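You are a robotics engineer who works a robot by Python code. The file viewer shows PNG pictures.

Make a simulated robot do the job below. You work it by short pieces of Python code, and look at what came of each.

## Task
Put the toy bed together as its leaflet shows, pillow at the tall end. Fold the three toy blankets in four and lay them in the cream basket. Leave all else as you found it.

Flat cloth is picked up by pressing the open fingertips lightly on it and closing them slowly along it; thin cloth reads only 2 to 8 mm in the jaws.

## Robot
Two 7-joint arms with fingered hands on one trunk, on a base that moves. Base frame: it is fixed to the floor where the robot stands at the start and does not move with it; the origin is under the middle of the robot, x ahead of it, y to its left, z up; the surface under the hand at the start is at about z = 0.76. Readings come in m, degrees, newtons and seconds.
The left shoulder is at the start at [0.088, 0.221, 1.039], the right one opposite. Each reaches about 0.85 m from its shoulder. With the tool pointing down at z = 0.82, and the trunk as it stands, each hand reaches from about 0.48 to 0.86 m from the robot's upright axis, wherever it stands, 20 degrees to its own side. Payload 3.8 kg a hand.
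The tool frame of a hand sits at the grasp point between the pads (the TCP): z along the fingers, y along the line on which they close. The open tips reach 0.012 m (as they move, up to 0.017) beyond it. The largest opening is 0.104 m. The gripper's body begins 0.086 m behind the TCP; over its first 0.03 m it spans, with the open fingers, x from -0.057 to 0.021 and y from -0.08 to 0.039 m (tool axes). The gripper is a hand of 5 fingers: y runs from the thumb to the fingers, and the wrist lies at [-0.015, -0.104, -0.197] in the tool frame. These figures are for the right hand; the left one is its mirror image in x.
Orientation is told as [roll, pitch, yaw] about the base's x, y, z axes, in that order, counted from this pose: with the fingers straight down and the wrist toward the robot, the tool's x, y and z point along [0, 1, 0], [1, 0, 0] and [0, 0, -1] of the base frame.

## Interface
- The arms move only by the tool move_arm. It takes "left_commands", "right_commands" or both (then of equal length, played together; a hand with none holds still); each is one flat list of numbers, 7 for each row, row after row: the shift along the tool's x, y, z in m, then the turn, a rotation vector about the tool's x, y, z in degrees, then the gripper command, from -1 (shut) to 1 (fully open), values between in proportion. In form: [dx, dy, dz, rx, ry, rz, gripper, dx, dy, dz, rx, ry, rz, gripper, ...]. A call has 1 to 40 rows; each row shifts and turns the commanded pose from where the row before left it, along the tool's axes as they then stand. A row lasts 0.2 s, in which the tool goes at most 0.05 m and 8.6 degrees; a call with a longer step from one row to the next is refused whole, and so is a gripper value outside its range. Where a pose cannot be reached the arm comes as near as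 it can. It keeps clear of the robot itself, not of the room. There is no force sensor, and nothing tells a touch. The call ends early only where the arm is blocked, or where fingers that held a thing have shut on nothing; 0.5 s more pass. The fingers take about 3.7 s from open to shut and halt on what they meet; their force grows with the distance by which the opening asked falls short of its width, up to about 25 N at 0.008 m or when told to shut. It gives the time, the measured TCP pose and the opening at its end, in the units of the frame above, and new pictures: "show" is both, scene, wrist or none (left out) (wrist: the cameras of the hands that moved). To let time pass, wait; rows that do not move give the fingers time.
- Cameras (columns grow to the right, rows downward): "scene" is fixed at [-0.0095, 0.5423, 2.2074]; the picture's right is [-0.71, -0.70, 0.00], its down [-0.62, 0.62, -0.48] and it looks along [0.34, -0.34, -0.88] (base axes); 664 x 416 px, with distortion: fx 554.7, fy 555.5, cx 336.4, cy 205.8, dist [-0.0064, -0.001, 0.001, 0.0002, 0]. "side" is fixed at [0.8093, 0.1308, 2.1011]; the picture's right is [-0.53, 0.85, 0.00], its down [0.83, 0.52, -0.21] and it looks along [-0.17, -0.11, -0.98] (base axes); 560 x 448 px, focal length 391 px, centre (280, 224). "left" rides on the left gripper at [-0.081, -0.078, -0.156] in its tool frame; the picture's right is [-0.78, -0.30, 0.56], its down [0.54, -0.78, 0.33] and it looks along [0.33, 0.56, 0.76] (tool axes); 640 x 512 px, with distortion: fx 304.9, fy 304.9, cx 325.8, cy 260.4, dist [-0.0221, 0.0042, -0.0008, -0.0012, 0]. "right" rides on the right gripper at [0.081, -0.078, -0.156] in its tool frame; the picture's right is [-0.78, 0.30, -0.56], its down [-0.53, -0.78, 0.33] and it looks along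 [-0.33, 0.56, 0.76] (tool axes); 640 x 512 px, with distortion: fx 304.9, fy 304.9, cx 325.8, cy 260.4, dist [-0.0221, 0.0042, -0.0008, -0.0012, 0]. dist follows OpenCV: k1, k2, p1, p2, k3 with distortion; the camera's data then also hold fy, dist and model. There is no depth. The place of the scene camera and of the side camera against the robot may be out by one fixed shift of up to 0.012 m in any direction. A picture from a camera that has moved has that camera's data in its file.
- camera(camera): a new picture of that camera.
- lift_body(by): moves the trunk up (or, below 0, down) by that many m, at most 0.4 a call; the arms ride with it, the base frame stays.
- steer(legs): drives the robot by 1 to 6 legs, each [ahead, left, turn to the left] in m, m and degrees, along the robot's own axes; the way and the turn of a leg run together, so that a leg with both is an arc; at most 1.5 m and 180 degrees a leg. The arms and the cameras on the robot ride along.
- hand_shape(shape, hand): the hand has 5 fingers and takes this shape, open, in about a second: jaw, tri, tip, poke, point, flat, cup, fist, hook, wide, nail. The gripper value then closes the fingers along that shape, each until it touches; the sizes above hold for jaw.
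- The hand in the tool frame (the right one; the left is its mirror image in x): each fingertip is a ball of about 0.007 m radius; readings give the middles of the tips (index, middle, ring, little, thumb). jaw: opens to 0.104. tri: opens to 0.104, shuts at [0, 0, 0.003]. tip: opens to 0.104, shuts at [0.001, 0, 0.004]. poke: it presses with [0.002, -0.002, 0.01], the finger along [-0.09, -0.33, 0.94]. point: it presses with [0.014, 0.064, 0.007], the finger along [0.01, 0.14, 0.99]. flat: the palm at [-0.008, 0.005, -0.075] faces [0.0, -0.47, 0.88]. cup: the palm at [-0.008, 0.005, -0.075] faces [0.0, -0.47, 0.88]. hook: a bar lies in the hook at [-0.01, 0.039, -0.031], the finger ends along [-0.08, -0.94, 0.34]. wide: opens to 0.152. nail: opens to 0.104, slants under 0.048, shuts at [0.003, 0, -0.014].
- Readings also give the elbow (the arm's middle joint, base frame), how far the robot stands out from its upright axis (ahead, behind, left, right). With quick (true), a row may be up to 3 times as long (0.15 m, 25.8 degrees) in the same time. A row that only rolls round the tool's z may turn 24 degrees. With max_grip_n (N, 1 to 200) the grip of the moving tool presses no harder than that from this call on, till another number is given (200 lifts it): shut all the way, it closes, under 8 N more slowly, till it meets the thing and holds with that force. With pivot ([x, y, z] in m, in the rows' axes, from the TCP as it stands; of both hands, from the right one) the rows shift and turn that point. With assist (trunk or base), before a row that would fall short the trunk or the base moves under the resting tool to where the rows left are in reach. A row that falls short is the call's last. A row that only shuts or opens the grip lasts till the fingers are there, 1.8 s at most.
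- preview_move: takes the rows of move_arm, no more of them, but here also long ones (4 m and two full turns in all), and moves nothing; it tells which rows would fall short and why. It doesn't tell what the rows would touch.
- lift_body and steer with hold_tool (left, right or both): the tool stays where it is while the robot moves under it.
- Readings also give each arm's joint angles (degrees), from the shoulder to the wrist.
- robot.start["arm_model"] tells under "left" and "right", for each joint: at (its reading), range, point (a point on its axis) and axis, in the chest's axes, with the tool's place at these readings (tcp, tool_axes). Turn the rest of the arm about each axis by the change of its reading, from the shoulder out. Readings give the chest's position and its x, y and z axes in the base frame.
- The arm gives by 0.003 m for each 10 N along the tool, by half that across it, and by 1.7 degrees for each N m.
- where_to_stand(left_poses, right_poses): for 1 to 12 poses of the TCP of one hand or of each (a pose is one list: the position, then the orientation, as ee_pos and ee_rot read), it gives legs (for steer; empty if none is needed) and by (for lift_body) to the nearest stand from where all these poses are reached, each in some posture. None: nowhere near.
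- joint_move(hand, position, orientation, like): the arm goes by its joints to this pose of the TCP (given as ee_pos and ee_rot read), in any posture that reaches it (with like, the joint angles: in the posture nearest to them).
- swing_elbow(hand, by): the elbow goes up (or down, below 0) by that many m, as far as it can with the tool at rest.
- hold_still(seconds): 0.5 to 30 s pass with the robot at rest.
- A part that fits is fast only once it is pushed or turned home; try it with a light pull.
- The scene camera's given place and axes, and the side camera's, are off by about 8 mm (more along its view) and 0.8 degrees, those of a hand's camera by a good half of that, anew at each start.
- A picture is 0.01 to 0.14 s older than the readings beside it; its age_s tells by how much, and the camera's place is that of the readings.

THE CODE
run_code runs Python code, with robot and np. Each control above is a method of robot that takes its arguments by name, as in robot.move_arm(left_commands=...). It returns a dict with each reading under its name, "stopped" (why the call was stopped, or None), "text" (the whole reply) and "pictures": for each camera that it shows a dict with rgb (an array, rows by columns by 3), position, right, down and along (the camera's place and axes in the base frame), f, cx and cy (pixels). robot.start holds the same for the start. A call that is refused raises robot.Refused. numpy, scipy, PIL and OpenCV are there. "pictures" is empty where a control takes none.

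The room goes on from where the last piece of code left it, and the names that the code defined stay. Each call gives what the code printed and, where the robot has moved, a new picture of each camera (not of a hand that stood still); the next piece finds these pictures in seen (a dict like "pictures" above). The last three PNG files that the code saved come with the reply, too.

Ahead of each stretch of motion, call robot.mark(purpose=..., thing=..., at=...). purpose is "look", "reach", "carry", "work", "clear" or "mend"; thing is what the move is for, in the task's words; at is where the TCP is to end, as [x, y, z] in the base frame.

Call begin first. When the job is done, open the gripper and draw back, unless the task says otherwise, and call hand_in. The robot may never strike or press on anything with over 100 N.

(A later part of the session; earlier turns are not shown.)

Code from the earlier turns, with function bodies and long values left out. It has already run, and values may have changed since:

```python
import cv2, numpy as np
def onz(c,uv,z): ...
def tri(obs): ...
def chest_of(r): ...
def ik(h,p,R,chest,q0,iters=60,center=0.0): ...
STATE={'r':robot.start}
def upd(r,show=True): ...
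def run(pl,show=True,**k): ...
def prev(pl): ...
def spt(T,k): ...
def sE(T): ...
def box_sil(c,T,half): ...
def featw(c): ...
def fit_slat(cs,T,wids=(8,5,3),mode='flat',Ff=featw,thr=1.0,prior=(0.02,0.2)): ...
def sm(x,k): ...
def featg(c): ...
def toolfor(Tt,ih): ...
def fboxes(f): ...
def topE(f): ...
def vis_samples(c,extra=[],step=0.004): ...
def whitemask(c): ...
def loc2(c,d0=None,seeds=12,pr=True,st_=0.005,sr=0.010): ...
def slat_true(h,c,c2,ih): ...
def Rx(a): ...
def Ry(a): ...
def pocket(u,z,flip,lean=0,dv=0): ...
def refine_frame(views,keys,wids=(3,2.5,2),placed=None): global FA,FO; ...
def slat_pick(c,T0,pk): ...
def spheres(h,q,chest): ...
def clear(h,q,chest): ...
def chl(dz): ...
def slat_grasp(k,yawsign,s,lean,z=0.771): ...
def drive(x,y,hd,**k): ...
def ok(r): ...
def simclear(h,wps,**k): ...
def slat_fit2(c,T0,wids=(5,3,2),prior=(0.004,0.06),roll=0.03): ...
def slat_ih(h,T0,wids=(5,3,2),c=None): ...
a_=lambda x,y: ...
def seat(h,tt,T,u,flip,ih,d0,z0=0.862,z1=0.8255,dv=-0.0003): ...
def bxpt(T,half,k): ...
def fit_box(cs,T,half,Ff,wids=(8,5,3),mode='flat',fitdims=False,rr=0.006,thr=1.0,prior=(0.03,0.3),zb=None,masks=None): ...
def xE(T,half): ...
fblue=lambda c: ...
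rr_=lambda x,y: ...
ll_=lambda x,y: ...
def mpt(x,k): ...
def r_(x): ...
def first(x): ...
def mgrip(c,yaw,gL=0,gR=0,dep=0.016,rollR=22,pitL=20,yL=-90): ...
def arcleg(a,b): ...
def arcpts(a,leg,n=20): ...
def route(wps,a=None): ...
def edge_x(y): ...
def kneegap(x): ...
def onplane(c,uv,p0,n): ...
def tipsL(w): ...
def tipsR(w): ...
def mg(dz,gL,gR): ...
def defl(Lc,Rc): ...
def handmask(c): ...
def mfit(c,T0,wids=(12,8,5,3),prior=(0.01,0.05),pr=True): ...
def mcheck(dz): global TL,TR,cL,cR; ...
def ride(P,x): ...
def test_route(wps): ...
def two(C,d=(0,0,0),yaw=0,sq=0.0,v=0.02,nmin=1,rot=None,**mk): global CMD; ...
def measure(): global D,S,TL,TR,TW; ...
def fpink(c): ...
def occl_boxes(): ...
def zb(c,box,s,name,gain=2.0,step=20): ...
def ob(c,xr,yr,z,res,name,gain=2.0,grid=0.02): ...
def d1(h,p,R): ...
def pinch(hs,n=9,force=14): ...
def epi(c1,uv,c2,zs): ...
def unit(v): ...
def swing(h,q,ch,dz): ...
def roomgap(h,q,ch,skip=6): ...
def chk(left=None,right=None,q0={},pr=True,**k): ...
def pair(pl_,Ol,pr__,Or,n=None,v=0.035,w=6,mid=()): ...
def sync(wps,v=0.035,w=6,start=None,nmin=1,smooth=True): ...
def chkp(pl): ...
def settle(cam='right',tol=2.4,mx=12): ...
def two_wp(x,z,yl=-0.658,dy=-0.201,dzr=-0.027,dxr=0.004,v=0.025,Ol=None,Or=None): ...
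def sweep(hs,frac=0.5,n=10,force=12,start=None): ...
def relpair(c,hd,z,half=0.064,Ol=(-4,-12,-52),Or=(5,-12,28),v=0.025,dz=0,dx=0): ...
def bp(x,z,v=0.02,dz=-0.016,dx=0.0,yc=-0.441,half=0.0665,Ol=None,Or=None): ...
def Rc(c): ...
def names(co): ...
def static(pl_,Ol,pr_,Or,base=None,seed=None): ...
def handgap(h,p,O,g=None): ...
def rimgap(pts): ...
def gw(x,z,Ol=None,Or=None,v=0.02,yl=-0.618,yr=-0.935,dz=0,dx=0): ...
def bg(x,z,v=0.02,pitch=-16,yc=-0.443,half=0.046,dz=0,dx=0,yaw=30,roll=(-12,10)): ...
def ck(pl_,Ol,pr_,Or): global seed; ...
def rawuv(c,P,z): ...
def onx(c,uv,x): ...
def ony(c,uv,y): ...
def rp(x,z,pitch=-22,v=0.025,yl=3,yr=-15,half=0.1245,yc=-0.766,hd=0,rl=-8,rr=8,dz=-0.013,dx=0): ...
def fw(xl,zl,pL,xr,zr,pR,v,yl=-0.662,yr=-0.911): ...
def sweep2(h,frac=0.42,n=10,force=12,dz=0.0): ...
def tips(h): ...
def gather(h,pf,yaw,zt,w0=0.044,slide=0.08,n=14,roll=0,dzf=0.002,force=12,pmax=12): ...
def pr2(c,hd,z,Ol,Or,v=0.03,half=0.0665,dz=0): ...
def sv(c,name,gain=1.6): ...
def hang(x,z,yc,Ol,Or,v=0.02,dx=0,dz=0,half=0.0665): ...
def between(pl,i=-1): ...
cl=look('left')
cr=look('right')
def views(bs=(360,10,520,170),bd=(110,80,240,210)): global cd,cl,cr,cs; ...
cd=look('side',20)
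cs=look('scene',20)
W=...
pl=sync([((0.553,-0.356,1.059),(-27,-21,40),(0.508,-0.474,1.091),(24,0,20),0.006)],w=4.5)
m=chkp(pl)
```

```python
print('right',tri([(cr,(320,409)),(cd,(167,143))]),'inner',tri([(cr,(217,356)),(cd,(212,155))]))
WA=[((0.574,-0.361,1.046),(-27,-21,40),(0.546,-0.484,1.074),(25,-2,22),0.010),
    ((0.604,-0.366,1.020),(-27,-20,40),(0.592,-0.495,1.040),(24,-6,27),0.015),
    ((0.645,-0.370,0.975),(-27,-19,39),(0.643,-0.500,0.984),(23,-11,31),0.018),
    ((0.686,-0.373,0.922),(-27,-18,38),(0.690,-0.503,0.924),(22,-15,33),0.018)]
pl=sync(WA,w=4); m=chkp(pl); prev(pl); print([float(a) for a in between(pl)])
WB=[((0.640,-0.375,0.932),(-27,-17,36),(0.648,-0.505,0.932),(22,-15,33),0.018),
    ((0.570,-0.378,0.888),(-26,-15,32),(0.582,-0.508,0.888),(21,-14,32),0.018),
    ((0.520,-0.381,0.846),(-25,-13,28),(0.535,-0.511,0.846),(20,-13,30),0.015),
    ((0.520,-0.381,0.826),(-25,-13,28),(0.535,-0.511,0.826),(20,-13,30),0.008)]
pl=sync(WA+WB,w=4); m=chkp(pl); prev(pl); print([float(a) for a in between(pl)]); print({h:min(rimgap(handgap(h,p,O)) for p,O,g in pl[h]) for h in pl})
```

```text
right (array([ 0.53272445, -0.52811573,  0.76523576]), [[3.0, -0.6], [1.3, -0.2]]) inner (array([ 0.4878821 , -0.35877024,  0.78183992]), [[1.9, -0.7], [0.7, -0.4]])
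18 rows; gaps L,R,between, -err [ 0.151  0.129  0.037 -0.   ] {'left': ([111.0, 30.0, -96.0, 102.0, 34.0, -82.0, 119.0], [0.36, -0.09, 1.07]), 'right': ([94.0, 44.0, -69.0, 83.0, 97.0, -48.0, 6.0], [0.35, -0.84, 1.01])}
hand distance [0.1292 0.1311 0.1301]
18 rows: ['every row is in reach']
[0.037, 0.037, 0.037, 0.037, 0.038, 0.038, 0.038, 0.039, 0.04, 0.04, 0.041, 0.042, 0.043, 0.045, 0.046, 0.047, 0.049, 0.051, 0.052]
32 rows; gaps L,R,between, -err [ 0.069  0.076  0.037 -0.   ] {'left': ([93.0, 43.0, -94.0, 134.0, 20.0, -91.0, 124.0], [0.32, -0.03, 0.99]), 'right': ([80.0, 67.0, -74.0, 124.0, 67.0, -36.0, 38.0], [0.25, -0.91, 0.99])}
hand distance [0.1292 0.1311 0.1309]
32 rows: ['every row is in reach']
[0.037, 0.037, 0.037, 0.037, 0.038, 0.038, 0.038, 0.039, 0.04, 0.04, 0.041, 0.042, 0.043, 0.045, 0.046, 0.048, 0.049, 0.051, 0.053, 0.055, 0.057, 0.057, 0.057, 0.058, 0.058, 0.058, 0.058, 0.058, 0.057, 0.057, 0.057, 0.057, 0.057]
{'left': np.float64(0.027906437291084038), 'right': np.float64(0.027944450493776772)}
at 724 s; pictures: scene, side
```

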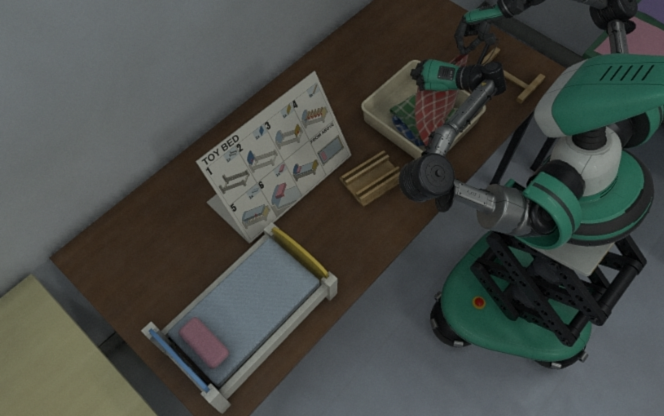

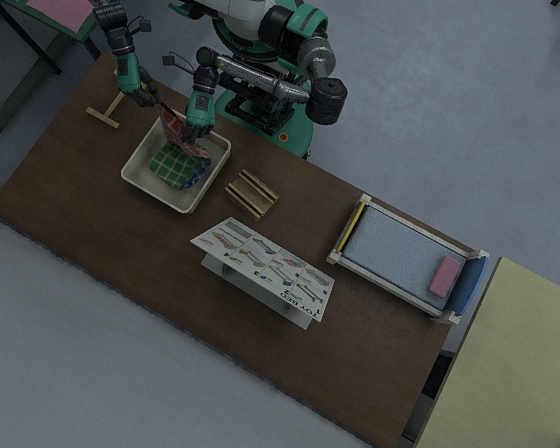

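```python
pl=sync(WA,w=4); m=chkp(pl)
if m[3]>-0.002 and m[2]>0.028:
    robot.mark(purpose='carry',thing='red toy blanket',at=[0.688,-0.438,0.923])
    run(pl); views(bs=(360,40,480,160),bd=(120,105,235,215))
```

```text
18 rows; gaps L,R,between, -err [ 0.151  0.129  0.037 -0.   ] {'left': ([111.0, 30.0, -96.0, 102.0, 34.0, -82.0, 119.0], [0.36, -0.09, 1.07]), 'right': ([94.0, 44.0, -69.0, 83.0, 97.0, -48.0, 6.0], [0.35, -0.84, 1.01])}
hand distance [0.1292 0.1311 0.1301]
t 728.3 stopped: None base [0.0189, -0.4418, 2.0] chest [0.067, -0.4436, 1.0537]
  left [0.6864, -0.374, 0.9228] [-27.2, -18.1, 37.9] w 0.0029 q [119.8, 29.1, -104.8, 101.9, 38.7, -77.6, 124.5] elb [0.355, -0.095, 1.1019]
  right [0.6912, -0.503, 0.9229] [22.0, -14.9, 33.1] w 0.004 q [99.4, 44.9, -77.2, 83.2, 102.2, -44.3, 4.7] elb [0.3459, -0.841, 1.0261]
   ["left joints allow a turn about the tool's z of: [360.0, -90.0]", "right joints allow a turn about the tool's z of: [140.0, -70.0]"]
settle 1 3
at 728 s; pictures: scene, right, left, side, w.png, s.png, d.png
```

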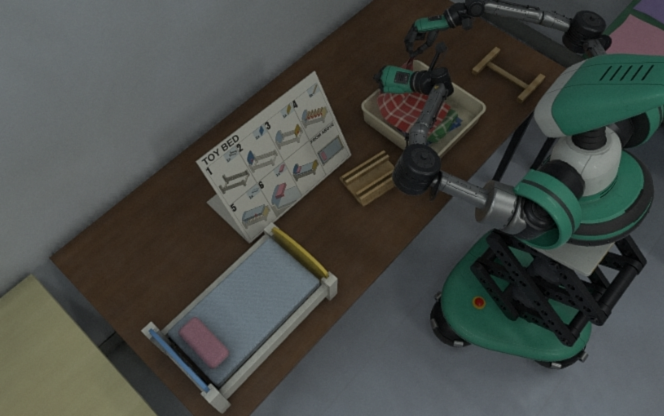

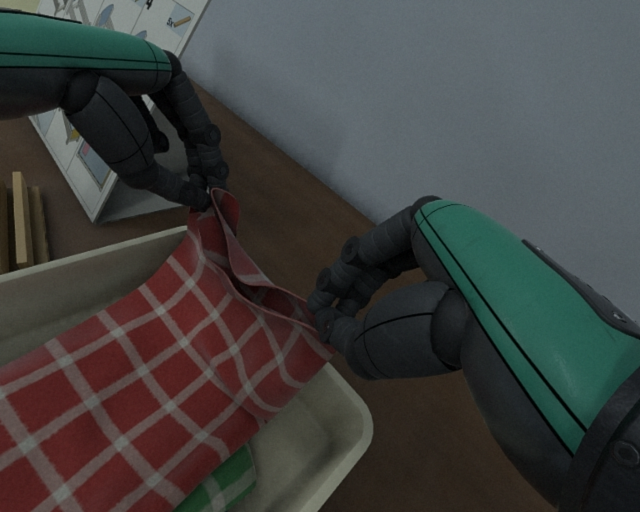

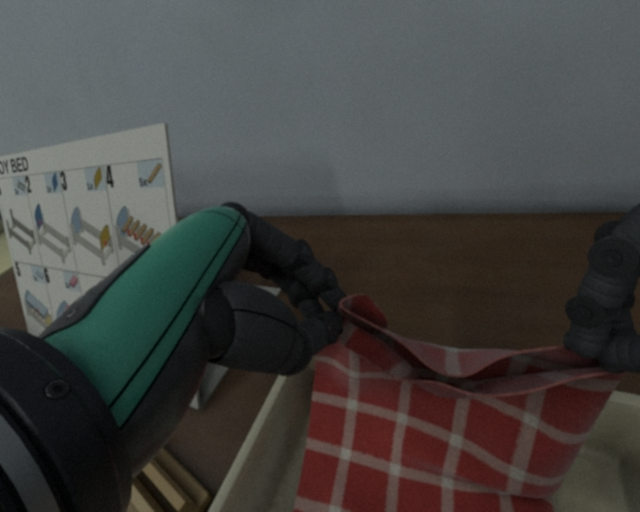

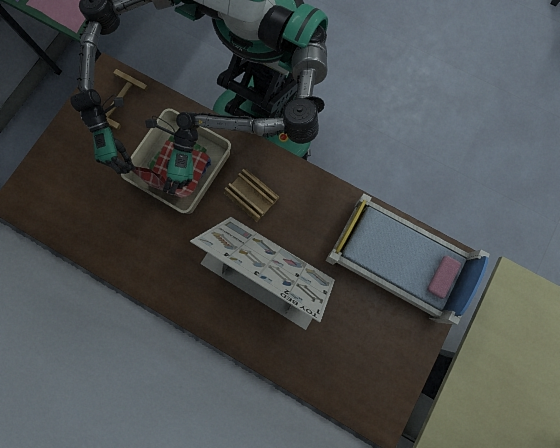

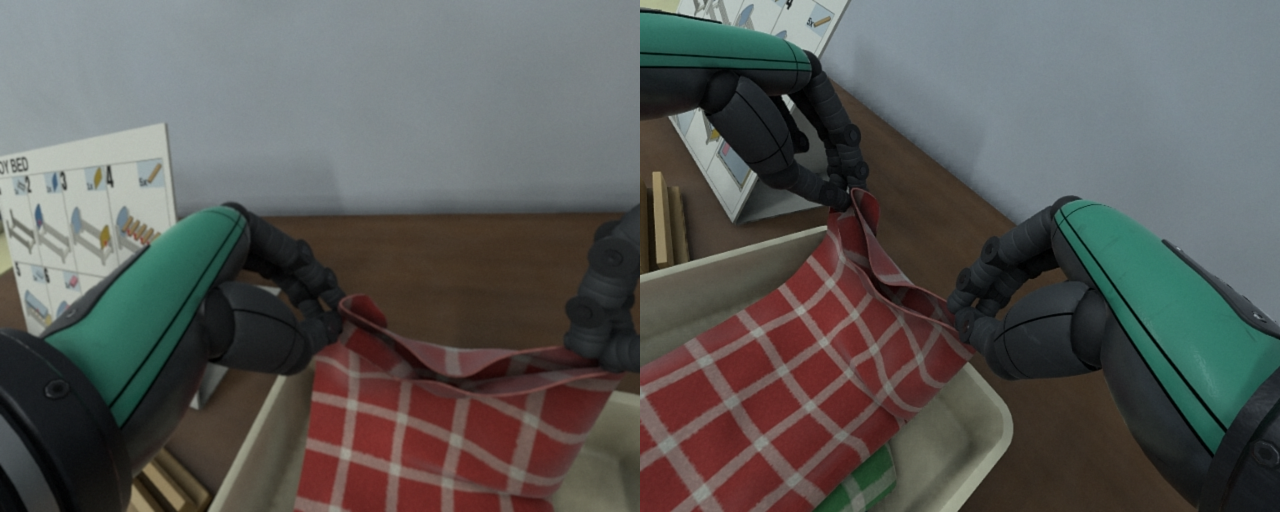

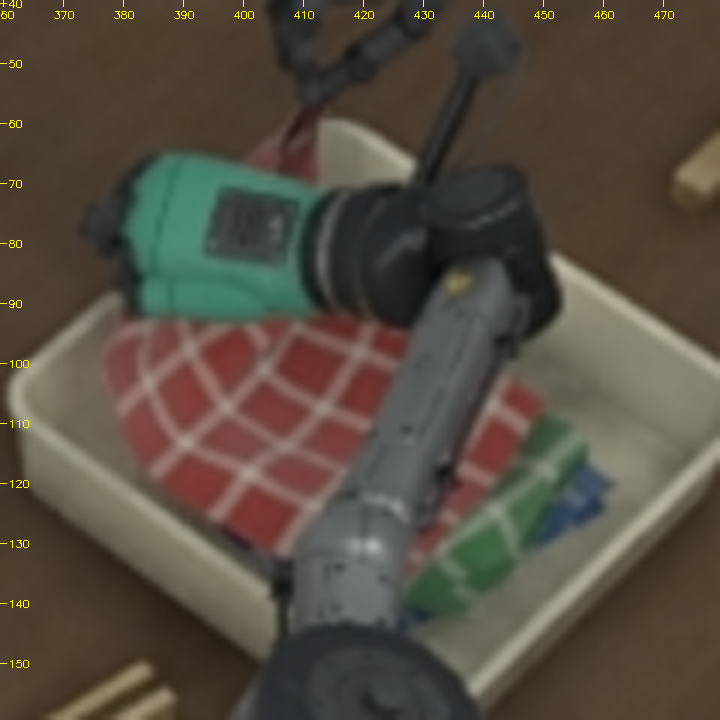

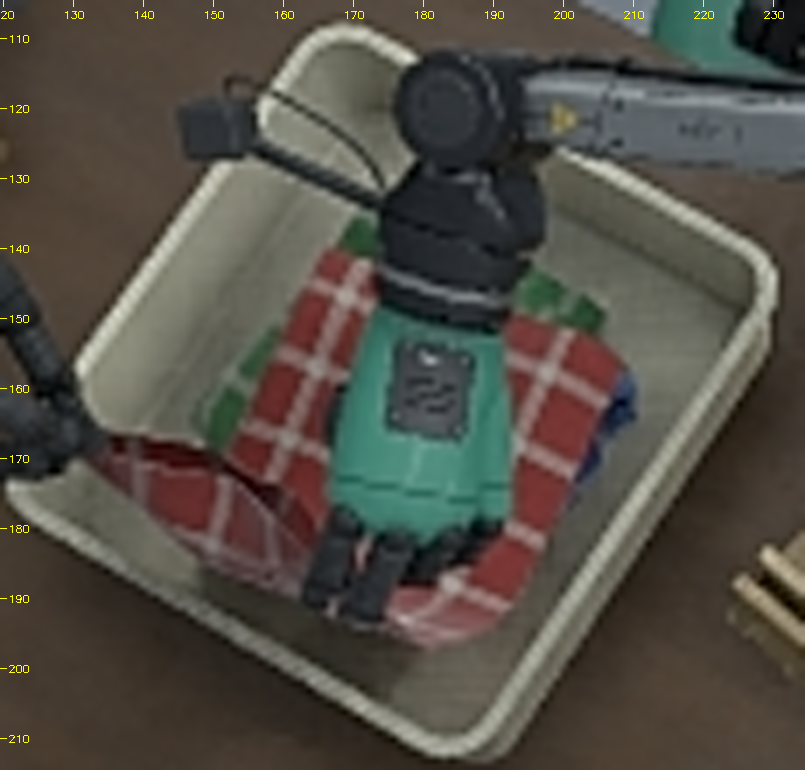

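```python
print('right',tri([(cs,(450.5,106)),(cd,(166.5,140))]))
for z in (0.795,0.805): print(z,'left',onz(cd,(209.5,156.5),z).round(3),'edge',onz(cd,(197,182),z).round(3),onz(cs,(395,125),z).round(3))
ob(cd,(0.44,0.74),(-0.58,-0.28),0.80,0.00035,'o.png',1.5); zb(cr,(0,170,280,420),3.8,'r.png',2.2); zb(cs,(370,85,430,145),15,'s.png',1.8,step=5)
```

```text
right (array([ 0.53289131, -0.52689381,  0.79400056]), [[-0.4, 0.2], [-0.2, -0.3]])
0.795 left [ 0.503 -0.359  0.795] edge [ 0.605 -0.343  0.795] [ 0.607 -0.345  0.795]
0.805 left [ 0.505 -0.356  0.805] edge [ 0.606 -0.339  0.805] [ 0.602 -0.338  0.805]
at 728 s; pictures: o.png, r.png, s.png
```

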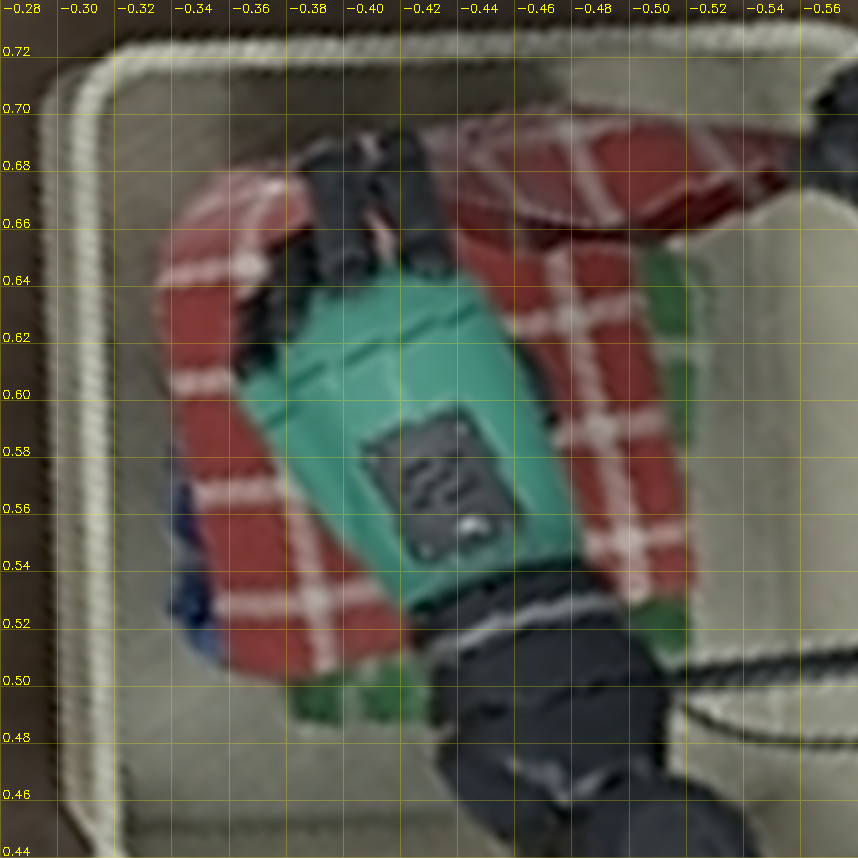

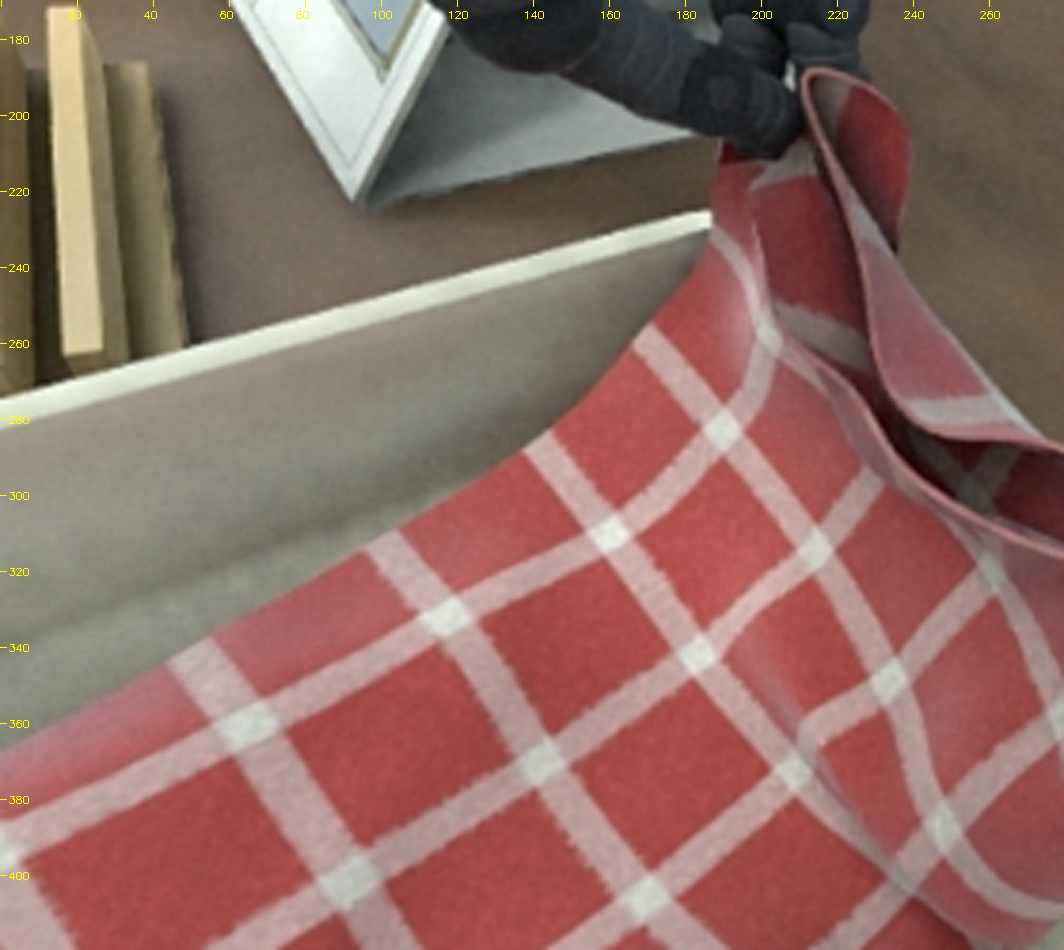

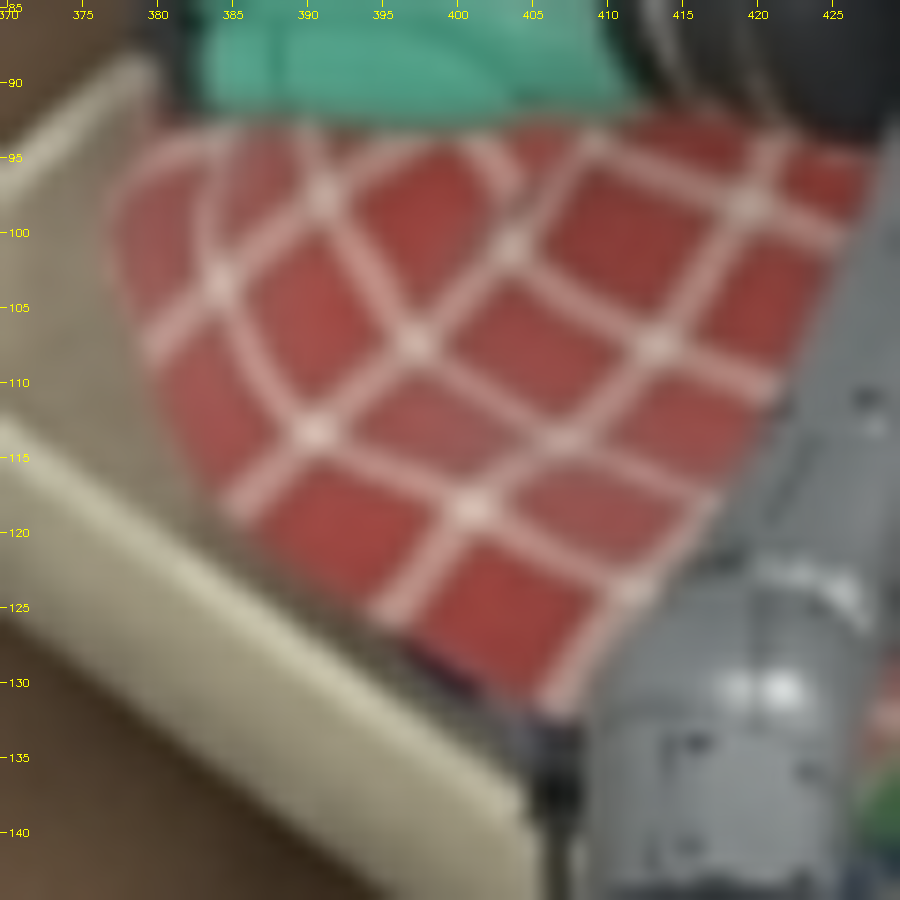

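```python
WB=[((0.638,-0.366,0.930),(-27,-17,38),(0.654,-0.495,0.930),(22,-15,33),0.016),
    ((0.567,-0.369,0.885),(-26,-15,36),(0.591,-0.497,0.886),(21,-14,32),0.018),
    ((0.517,-0.375,0.842),(-25,-13,34),(0.543,-0.503,0.845),(20,-13,30),0.014),
    ((0.516,-0.375,0.824),(-25,-13,34),(0.543,-0.503,0.828),(20,-13,30),0.008)]
pl=sync(WB,w=4); m=chkp(pl); g={h:min(rimgap(handgap(h,p,O)) for p,O,g in pl[h]) for h in pl}; print(g)
if m[3]>-0.002 and m[2]>0.028 and min(g.values())>0.015:
    robot.mark(purpose='work',thing='red toy blanket, second fold',at=[0.53,-0.439,0.826])
    run(pl); views(bs=(360,50,480,170),bd=(120,105,235,215))
```

```text
16 rows; gaps L,R,between, -err [ 0.068  0.076  0.045 -0.   ] {'left': ([96.0, 40.0, -97.0, 134.0, 22.0, -97.0, 130.0], [0.33, -0.05, 1.0]), 'right': ([86.0, 65.0, -80.0, 122.0, 67.0, -35.0, 40.0], [0.27, -0.91, 1.0])}
hand distance [0.1291 0.1309 0.1309]
{'left': np.float64(0.024815349575045685), 'right': np.float64(0.032441279418640945)}
t 732.0 stopped: None base [0.0189, -0.4418, 2.0] chest [0.0669, -0.4436, 1.0537]
  left [0.5161, -0.3744, 0.8244] [-25.0, -13.1, 34.2] w 0.0029 q [114.3, 36.6, -112.6, 133.7, 30.3, -91.6, 142.5] elb [0.341, -0.0601, 1.0698]
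  right [0.5427, -0.5026, 0.8285] [20.1, -13.1, 30.0] w 0.004 q [91.9, 65.1, -86.3, 122.1, 67.1, -33.3, 41.5] elb [0.2679, -0.91, 1.01]
   ["left joints allow a turn about the tool's z of: [360.0, -50.0]", "right joints allow a turn about the tool's z of: [140.0, -10.0]"]
settle 0 0
at 732 s; pictures: scene, right, left, side, w.png, s.png, d.png
```

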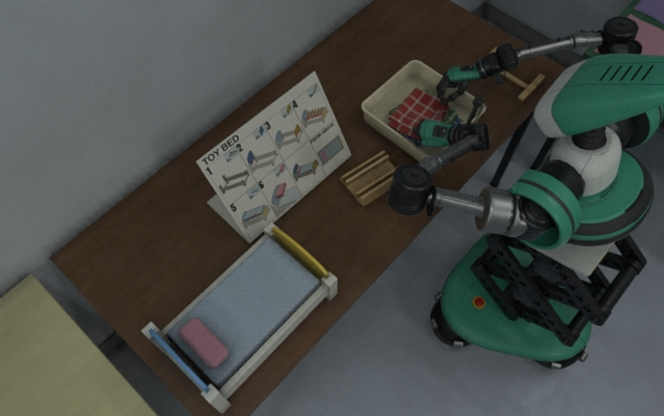

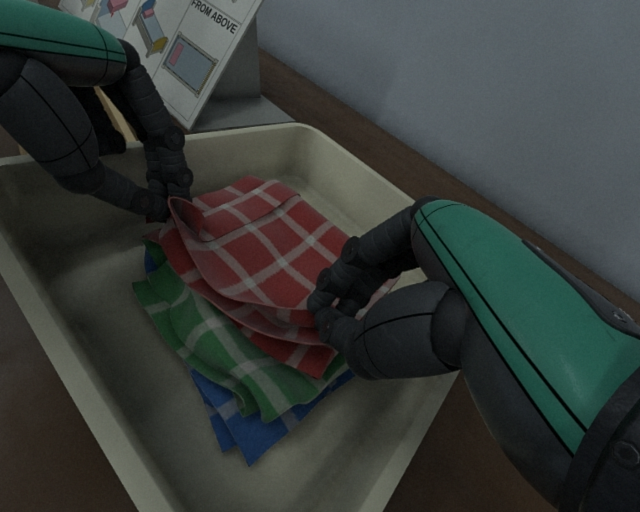

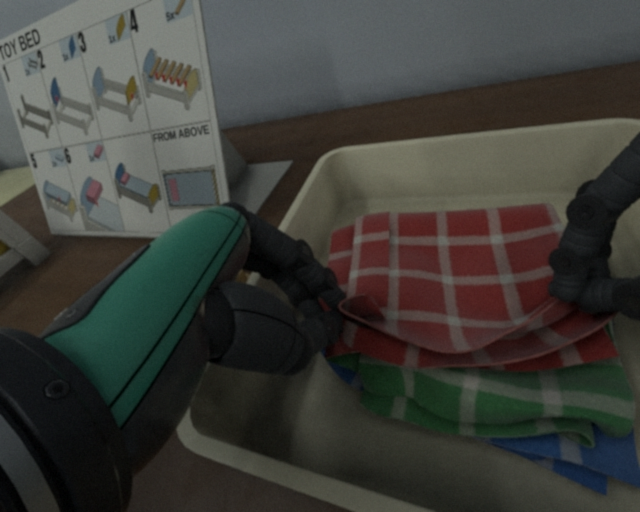

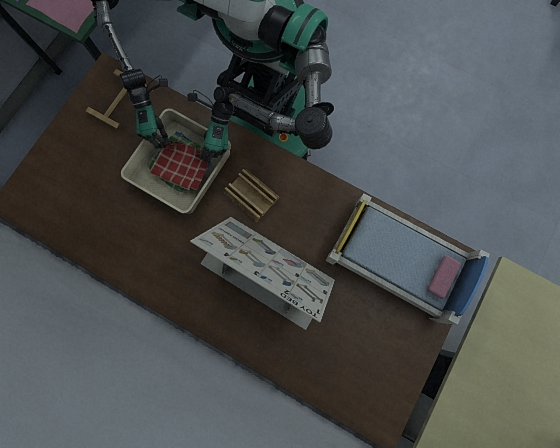

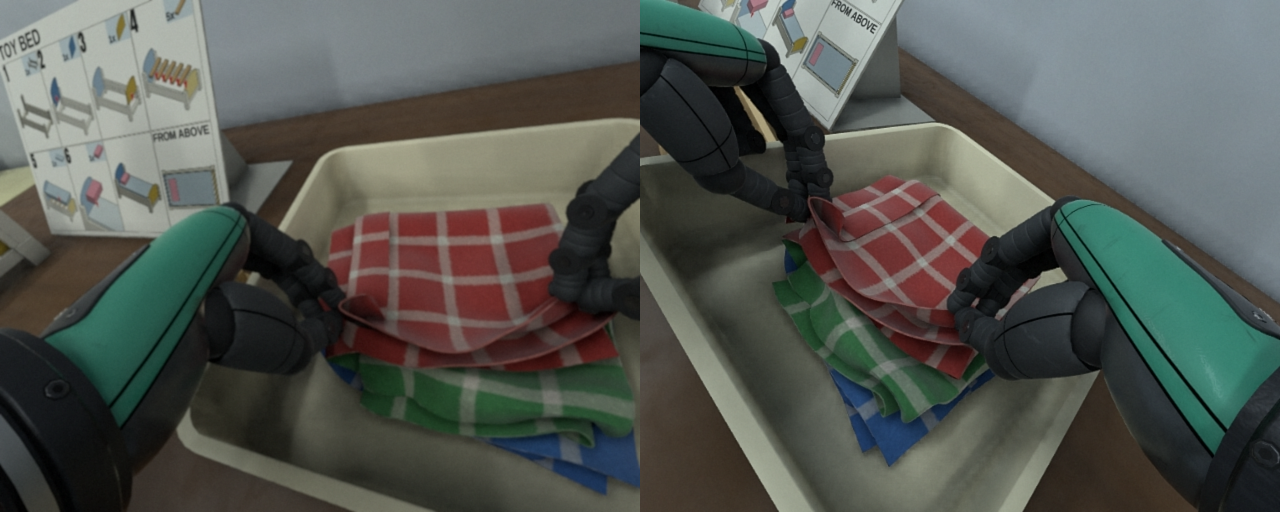

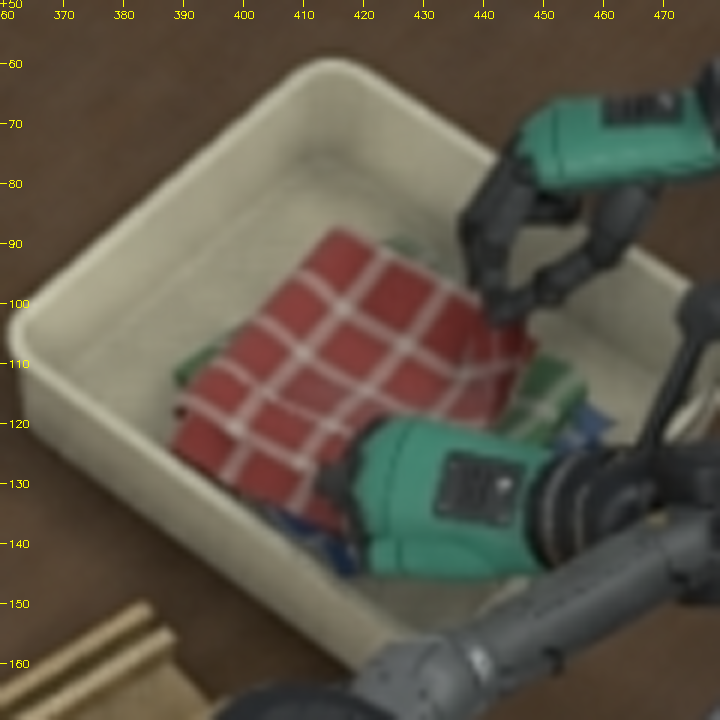

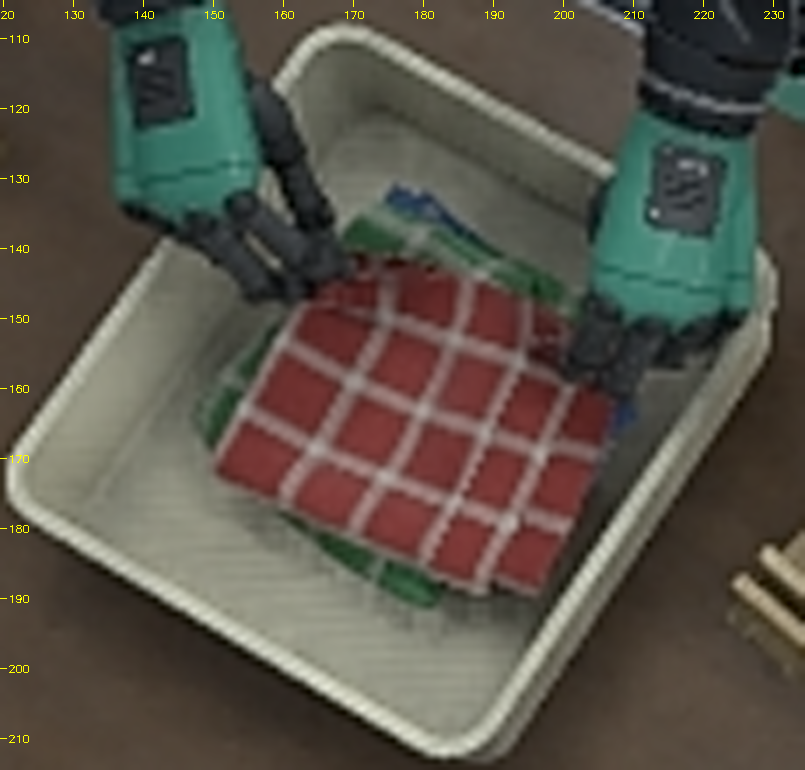

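```python
zb(cl,(300,190,460,390),5.5,'l.png',2.2,step=10); zb(cr,(130,160,330,330),5.5,'r.png',2.2,step=10); ob(cd,(0.46,0.70),(-0.55,-0.31),0.81,0.00028,'o.png',1.5)
```

```text
at 732 s; pictures: l.png, r.png, o.png
```

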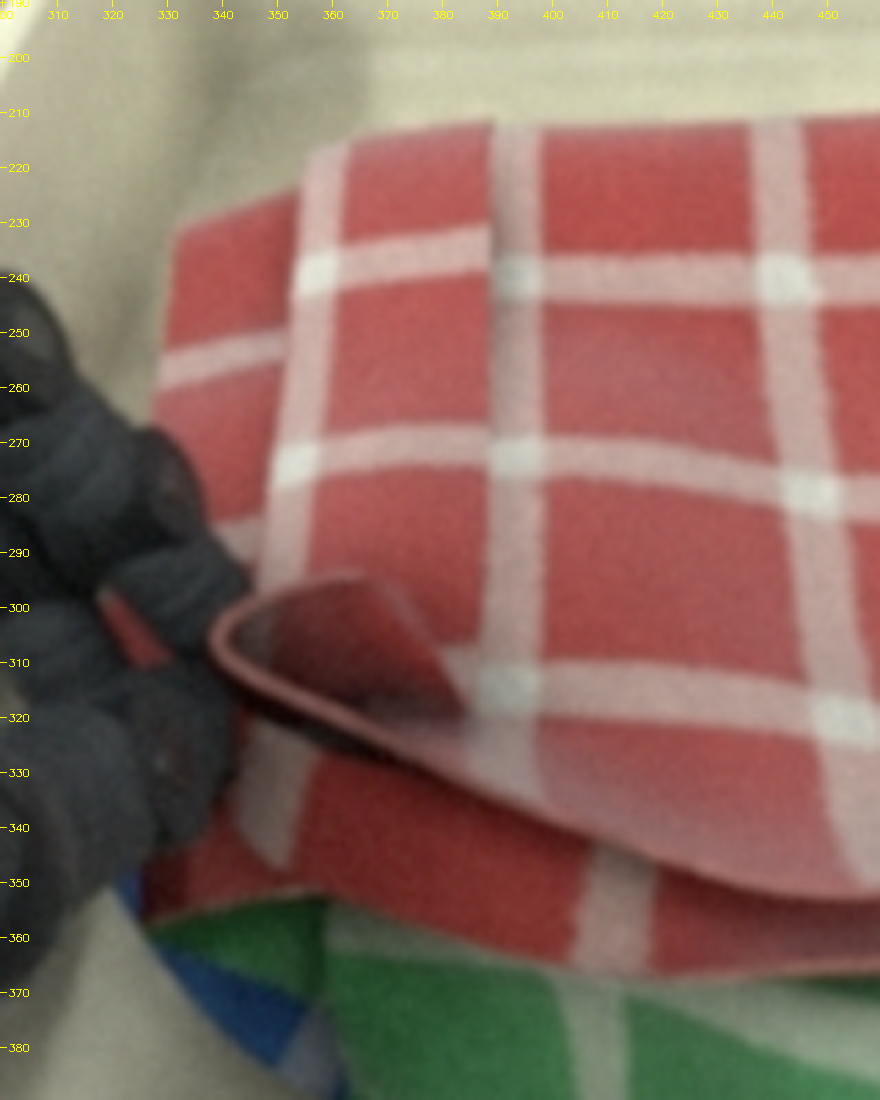

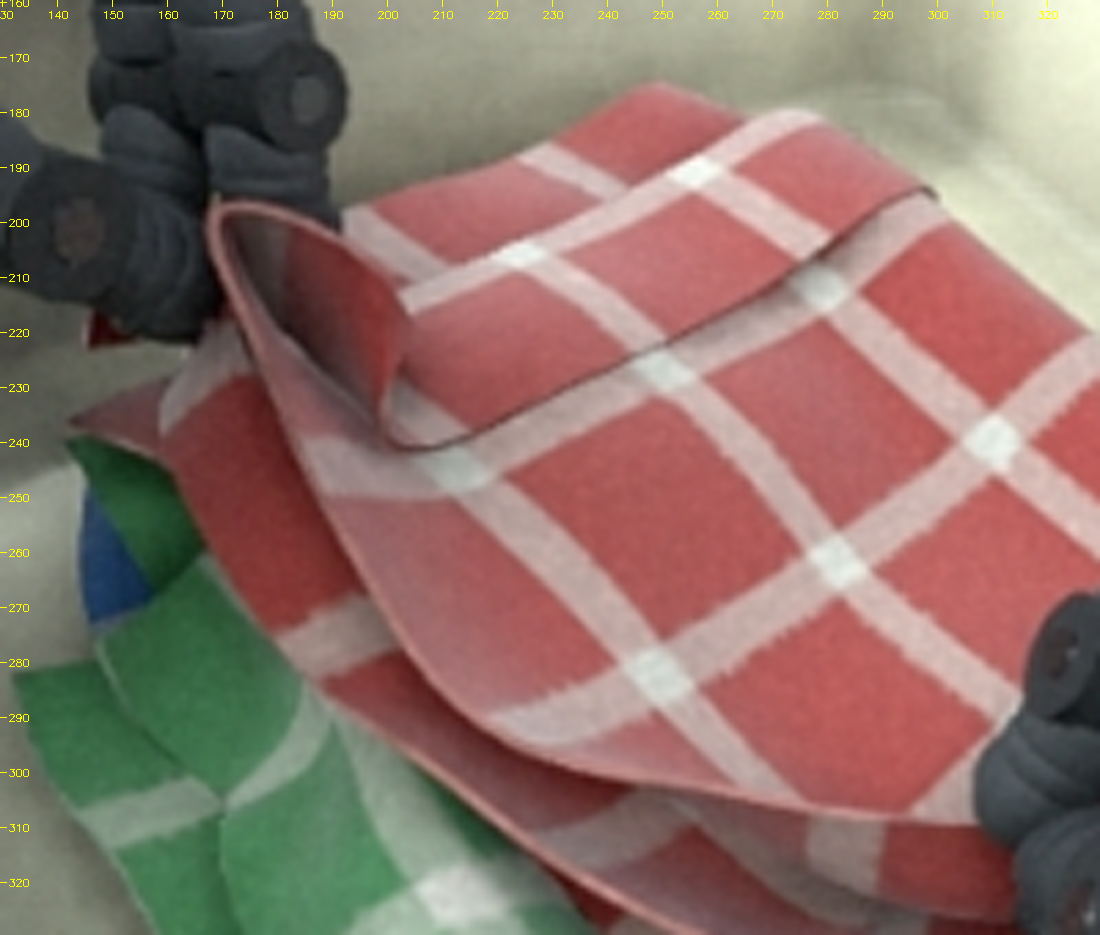

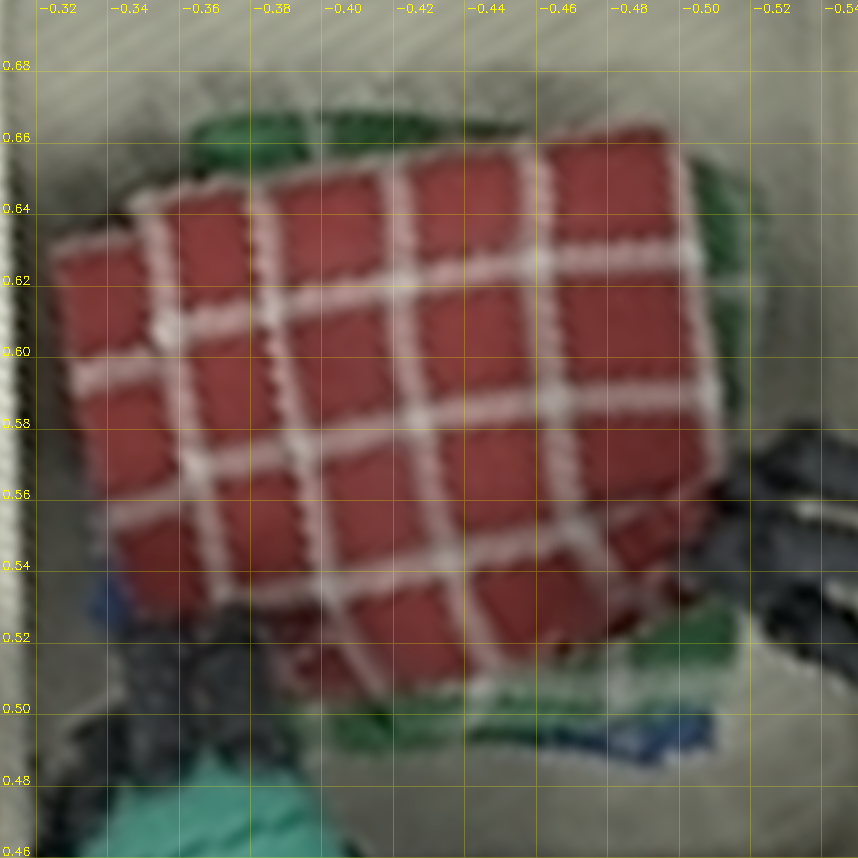

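```python
print(robot.start['text'][:0])
def sim(pl,dxb=0.0,Q=None,verbose=True):
    cp,cR=chest_of(STATE['r']); Q=dict(Q) if Q else {h:np.array(STATE['r'][h+'_joint angles']) for h in('left','right')}
    ch=(cp+cR[:,0]*0+np.array([dxb*np.cos(np.radians(2)),dxb*np.sin(np.radians(2)),0]),cR)
    for s in np.linspace(0,1,12):
        c_=(cp+(ch[0]-cp)*s,cR)
        for h in pl: Q[h],_,_,_=ik(h,pl[h][0][0],pl[h][0][1],c_,Q[h],25,0.05)
    out=[]
    for i in range(len(pl['left'])):
        e=0;ea=0
        for h in pl:
            Q[h],e1,a1,pts=ik(h,pl[h][i][0],pl[h][i][1],ch,Q[h],25,0.05); e=max(e,e1); ea=max(ea,a1)
        A,ra=spheres('left',Q['left'],ch); B,rb=spheres('right',Q['right'],ch)
        out.append([roomgap('left',Q['left'],ch),roomgap('right',Q['right'],ch),(np.linalg.norm(A[:,None]-B[None],axis=2)-ra[:,None]-rb[None]).min(),-e,-ea])
    if verbose: print(len(out)-1,'rows',np.min(out,0).round(3),{h:Q[h].round(0).tolist() for h in Q},'lowest',{h:np.round(min(((p-[0,0,r_]).tolist() for p,r_ in zip(*spheres(h,Q[h],ch))),key=lambda a:a[2]),3).tolist() for h in Q})
    return Q,np.array(out)
WL=[((0.545,-0.378,0.93),(-24,-17,32),(0.56,-0.507,0.93),(19,-16,30),0.022),
    ((0.56,-0.383,1.05),(-24,-22,32),(0.562,-0.513,1.05),(18,-20,30),0.022),
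    ((0.575,-0.385,1.108),(-25,-24,32),(0.572,-0.515,1.11),(18,-22,30),0.014),
    ((0.635,-0.385,1.108),(-25,-26,32),(0.632,-0.515,1.11),(18,-24,30),0.010)]
WD=[((0.615,-0.385,1.07),(-27,-30,32),(0.615,-0.515,1.07),(18,-26,28),0.014),
    ((0.54,-0.385,1.01),(-33,-40,32),(0.542,-0.515,1.01),(20,-32,25),0.02),
    ((0.45,-0.385,0.925),(-40,-50,31),(0.454,-0.515,0.925),(22,-38,20),0.02),
    ((0.392,-0.385,0.85),(-45,-56,30),(0.397,-0.515,0.85),(24,-42,16),0.015)]
for dxb in (-0.15,-0.2,-0.25):
    pl=sync(WL+WD,w=4); print(dxb); Q,o=sim(pl,dxb)
```

```text
-0.15
43 rows [ 0.069  0.062  0.041 -0.    -0.   ] {'left': [62.0, 48.0, -89.0, 128.0, -55.0, -77.0, 123.0], 'right': [31.0, 64.0, -39.0, 133.0, -5.0, -24.0, 82.0]} lowest {'left': [0.18, -0.333, 0.768], 'right': [0.366, -0.532, 0.829]}
-0.2
43 rows [ 0.069  0.062  0.041 -0.009 -1.579] {'left': [63.0, 46.0, -84.0, 120.0, -52.0, -70.0, 125.0], 'right': [37.0, 55.0, -38.0, 123.0, 12.0, -22.0, 62.0]} lowest {'left': [0.18, -0.332, 0.769], 'right': [0.0, -0.885, 0.806]}
-0.25
43 rows [ 0.069  0.062  0.04  -0.05  -4.181] {'left': [65.0, 42.0, -82.0, 111.0, -50.0, -64.0, 127.0], 'right': [45.0, 49.0, -42.0, 112.0, 23.0, -20.0, 51.0]} lowest {'left': [0.18, -0.331, 0.769], 'right': [-0.016, -0.865, 0.801]}
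at 732 s; pictures: none, as the robot has not moved
```

```python
robot.mark(purpose='mend',thing='red toy blanket, turned-over hem',at=[0.53,-0.439,0.826])
r=robot.steer(legs=[[-0.15,0,0]],hold_tool='both'); upd(r)
pl=sync(WL+WD,w=4.5); sim(pl); print(len(pl['left']))
prev({h:s[:41] for h,s in pl.items()})
```

```text
t 735.6 stopped: None base [-0.131, -0.4525, 2.1] chest [-0.0842, -0.449, 1.0533]
  left [0.5144, -0.3753, 0.8244] [-25.0, -13.1, 34.2] w 0.0029 q [113.3, 30.8, -110.8, 103.8, 34.1, -71.3, 129.2] elb [0.206, -0.0921, 1.068]
  right [0.541, -0.5022, 0.8292] [20.1, -13.1, 30.0] w 0.004 q [93.6, 43.9, -83.0, 84.1, 92.9, -34.9, 10.5] elb [0.195, -0.841, 0.998]
43 rows [ 0.069  0.062  0.041 -0.    -0.   ] {'left': [62.0, 48.0, -89.0, 128.0, -55.0, -76.0, 123.0], 'right': [31.0, 63.0, -38.0, 133.0, -4.0, -24.0, 80.0]} lowest {'left': [0.18, -0.333, 0.768], 'right': [0.366, -0.532, 0.829]}
44
40 rows: ['every row is in reach']
at 736 s; pictures: scene, side
```

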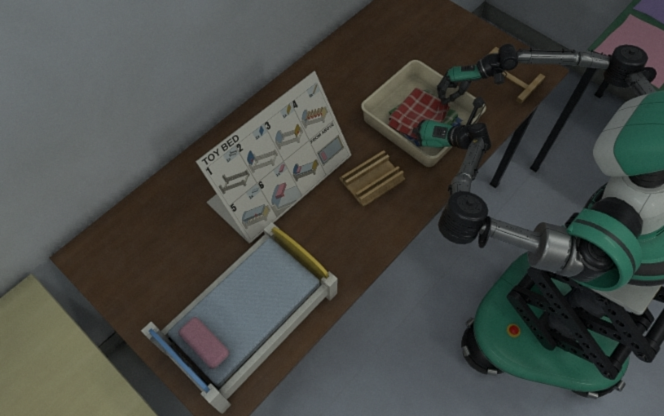

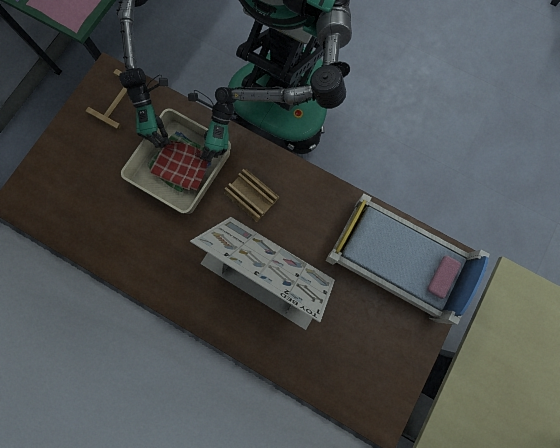

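```python
WL=[((0.545,-0.376,0.93),(-24,-17,33),(0.558,-0.505,0.93),(19,-16,30),0.022),
    ((0.566,-0.374,1.045),(-25,-22,35),(0.56,-0.503,1.052),(18,-20,31),0.022),
    ((0.586,-0.370,1.102),(-26,-23,37),(0.568,-0.497,1.117),(18,-21,32),0.014),
    ((0.645,-0.368,1.100),(-26,-24,37),(0.624,-0.495,1.116),(18,-22,32),0.010)]
WD=[((0.625,-0.374,1.062),(-28,-29,36),(0.610,-0.502,1.074),(19,-25,30),0.012),
    ((0.546,-0.382,1.004),(-34,-40,34),(0.542,-0.512,1.008),(21,-32,26),0.02),
    ((0.455,-0.385,0.918),(-41,-50,31),(0.459,-0.515,0.918),(22,-38,20),0.02)]
pl=sync(WL+WD,w=4.5); m=chkp(pl); prev({h:s[:41] for h,s in pl.items()})
if m[3]>-0.002 and m[2]>0.03 and len(pl['left'])<=41:
    robot.mark(purpose='mend',thing='red toy blanket, turned-over hem',at=[0.457,-0.45,0.918])
    run(pl); views(bs=(370,50,500,170),bd=(130,85,250,205))
```

```text
38 rows; gaps L,R,between, -err [ 0.069  0.077  0.041 -0.   ] {'left': ([84.0, 44.0, -91.0, 126.0, -27.0, -80.0, 119.0], [0.15, -0.04, 0.96]), 'right': ([65.0, 63.0, -54.0, 123.0, 34.0, -26.0, 59.0], [0.1, -0.91, 0.96])}
hand distance [0.129  0.1301 0.1301]
38 rows: ['every row is in reach']
t 744.4 stopped: None base [-0.1309, -0.4525, 2.1] chest [-0.0837, -0.449, 1.0535]
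  left [0.456, -0.385, 0.9178] [-40.9, -49.6, 30.9] w 0.0032 q [116.5, 37.0, -122.2, 126.2, -13.5, -87.8, 141.1] elb [0.1871, -0.062, 1.0751]
  right [0.46, -0.5153, 0.9174] [22.2, -38.1, 19.7] w 0.0025 q [75.7, 65.9, -66.4, 122.7, 28.0, -23.7, 69.1] elb [0.1019, -0.9191, 0.982]
   ["left joints allow a turn about the tool's z of: [110.0, -80.0]", "right joints allow a turn about the tool's z of: [140.0, -20.0]"]
settle 2 0
at 745 s; pictures: scene, right, left, side, w.png, s.png, d.png
```

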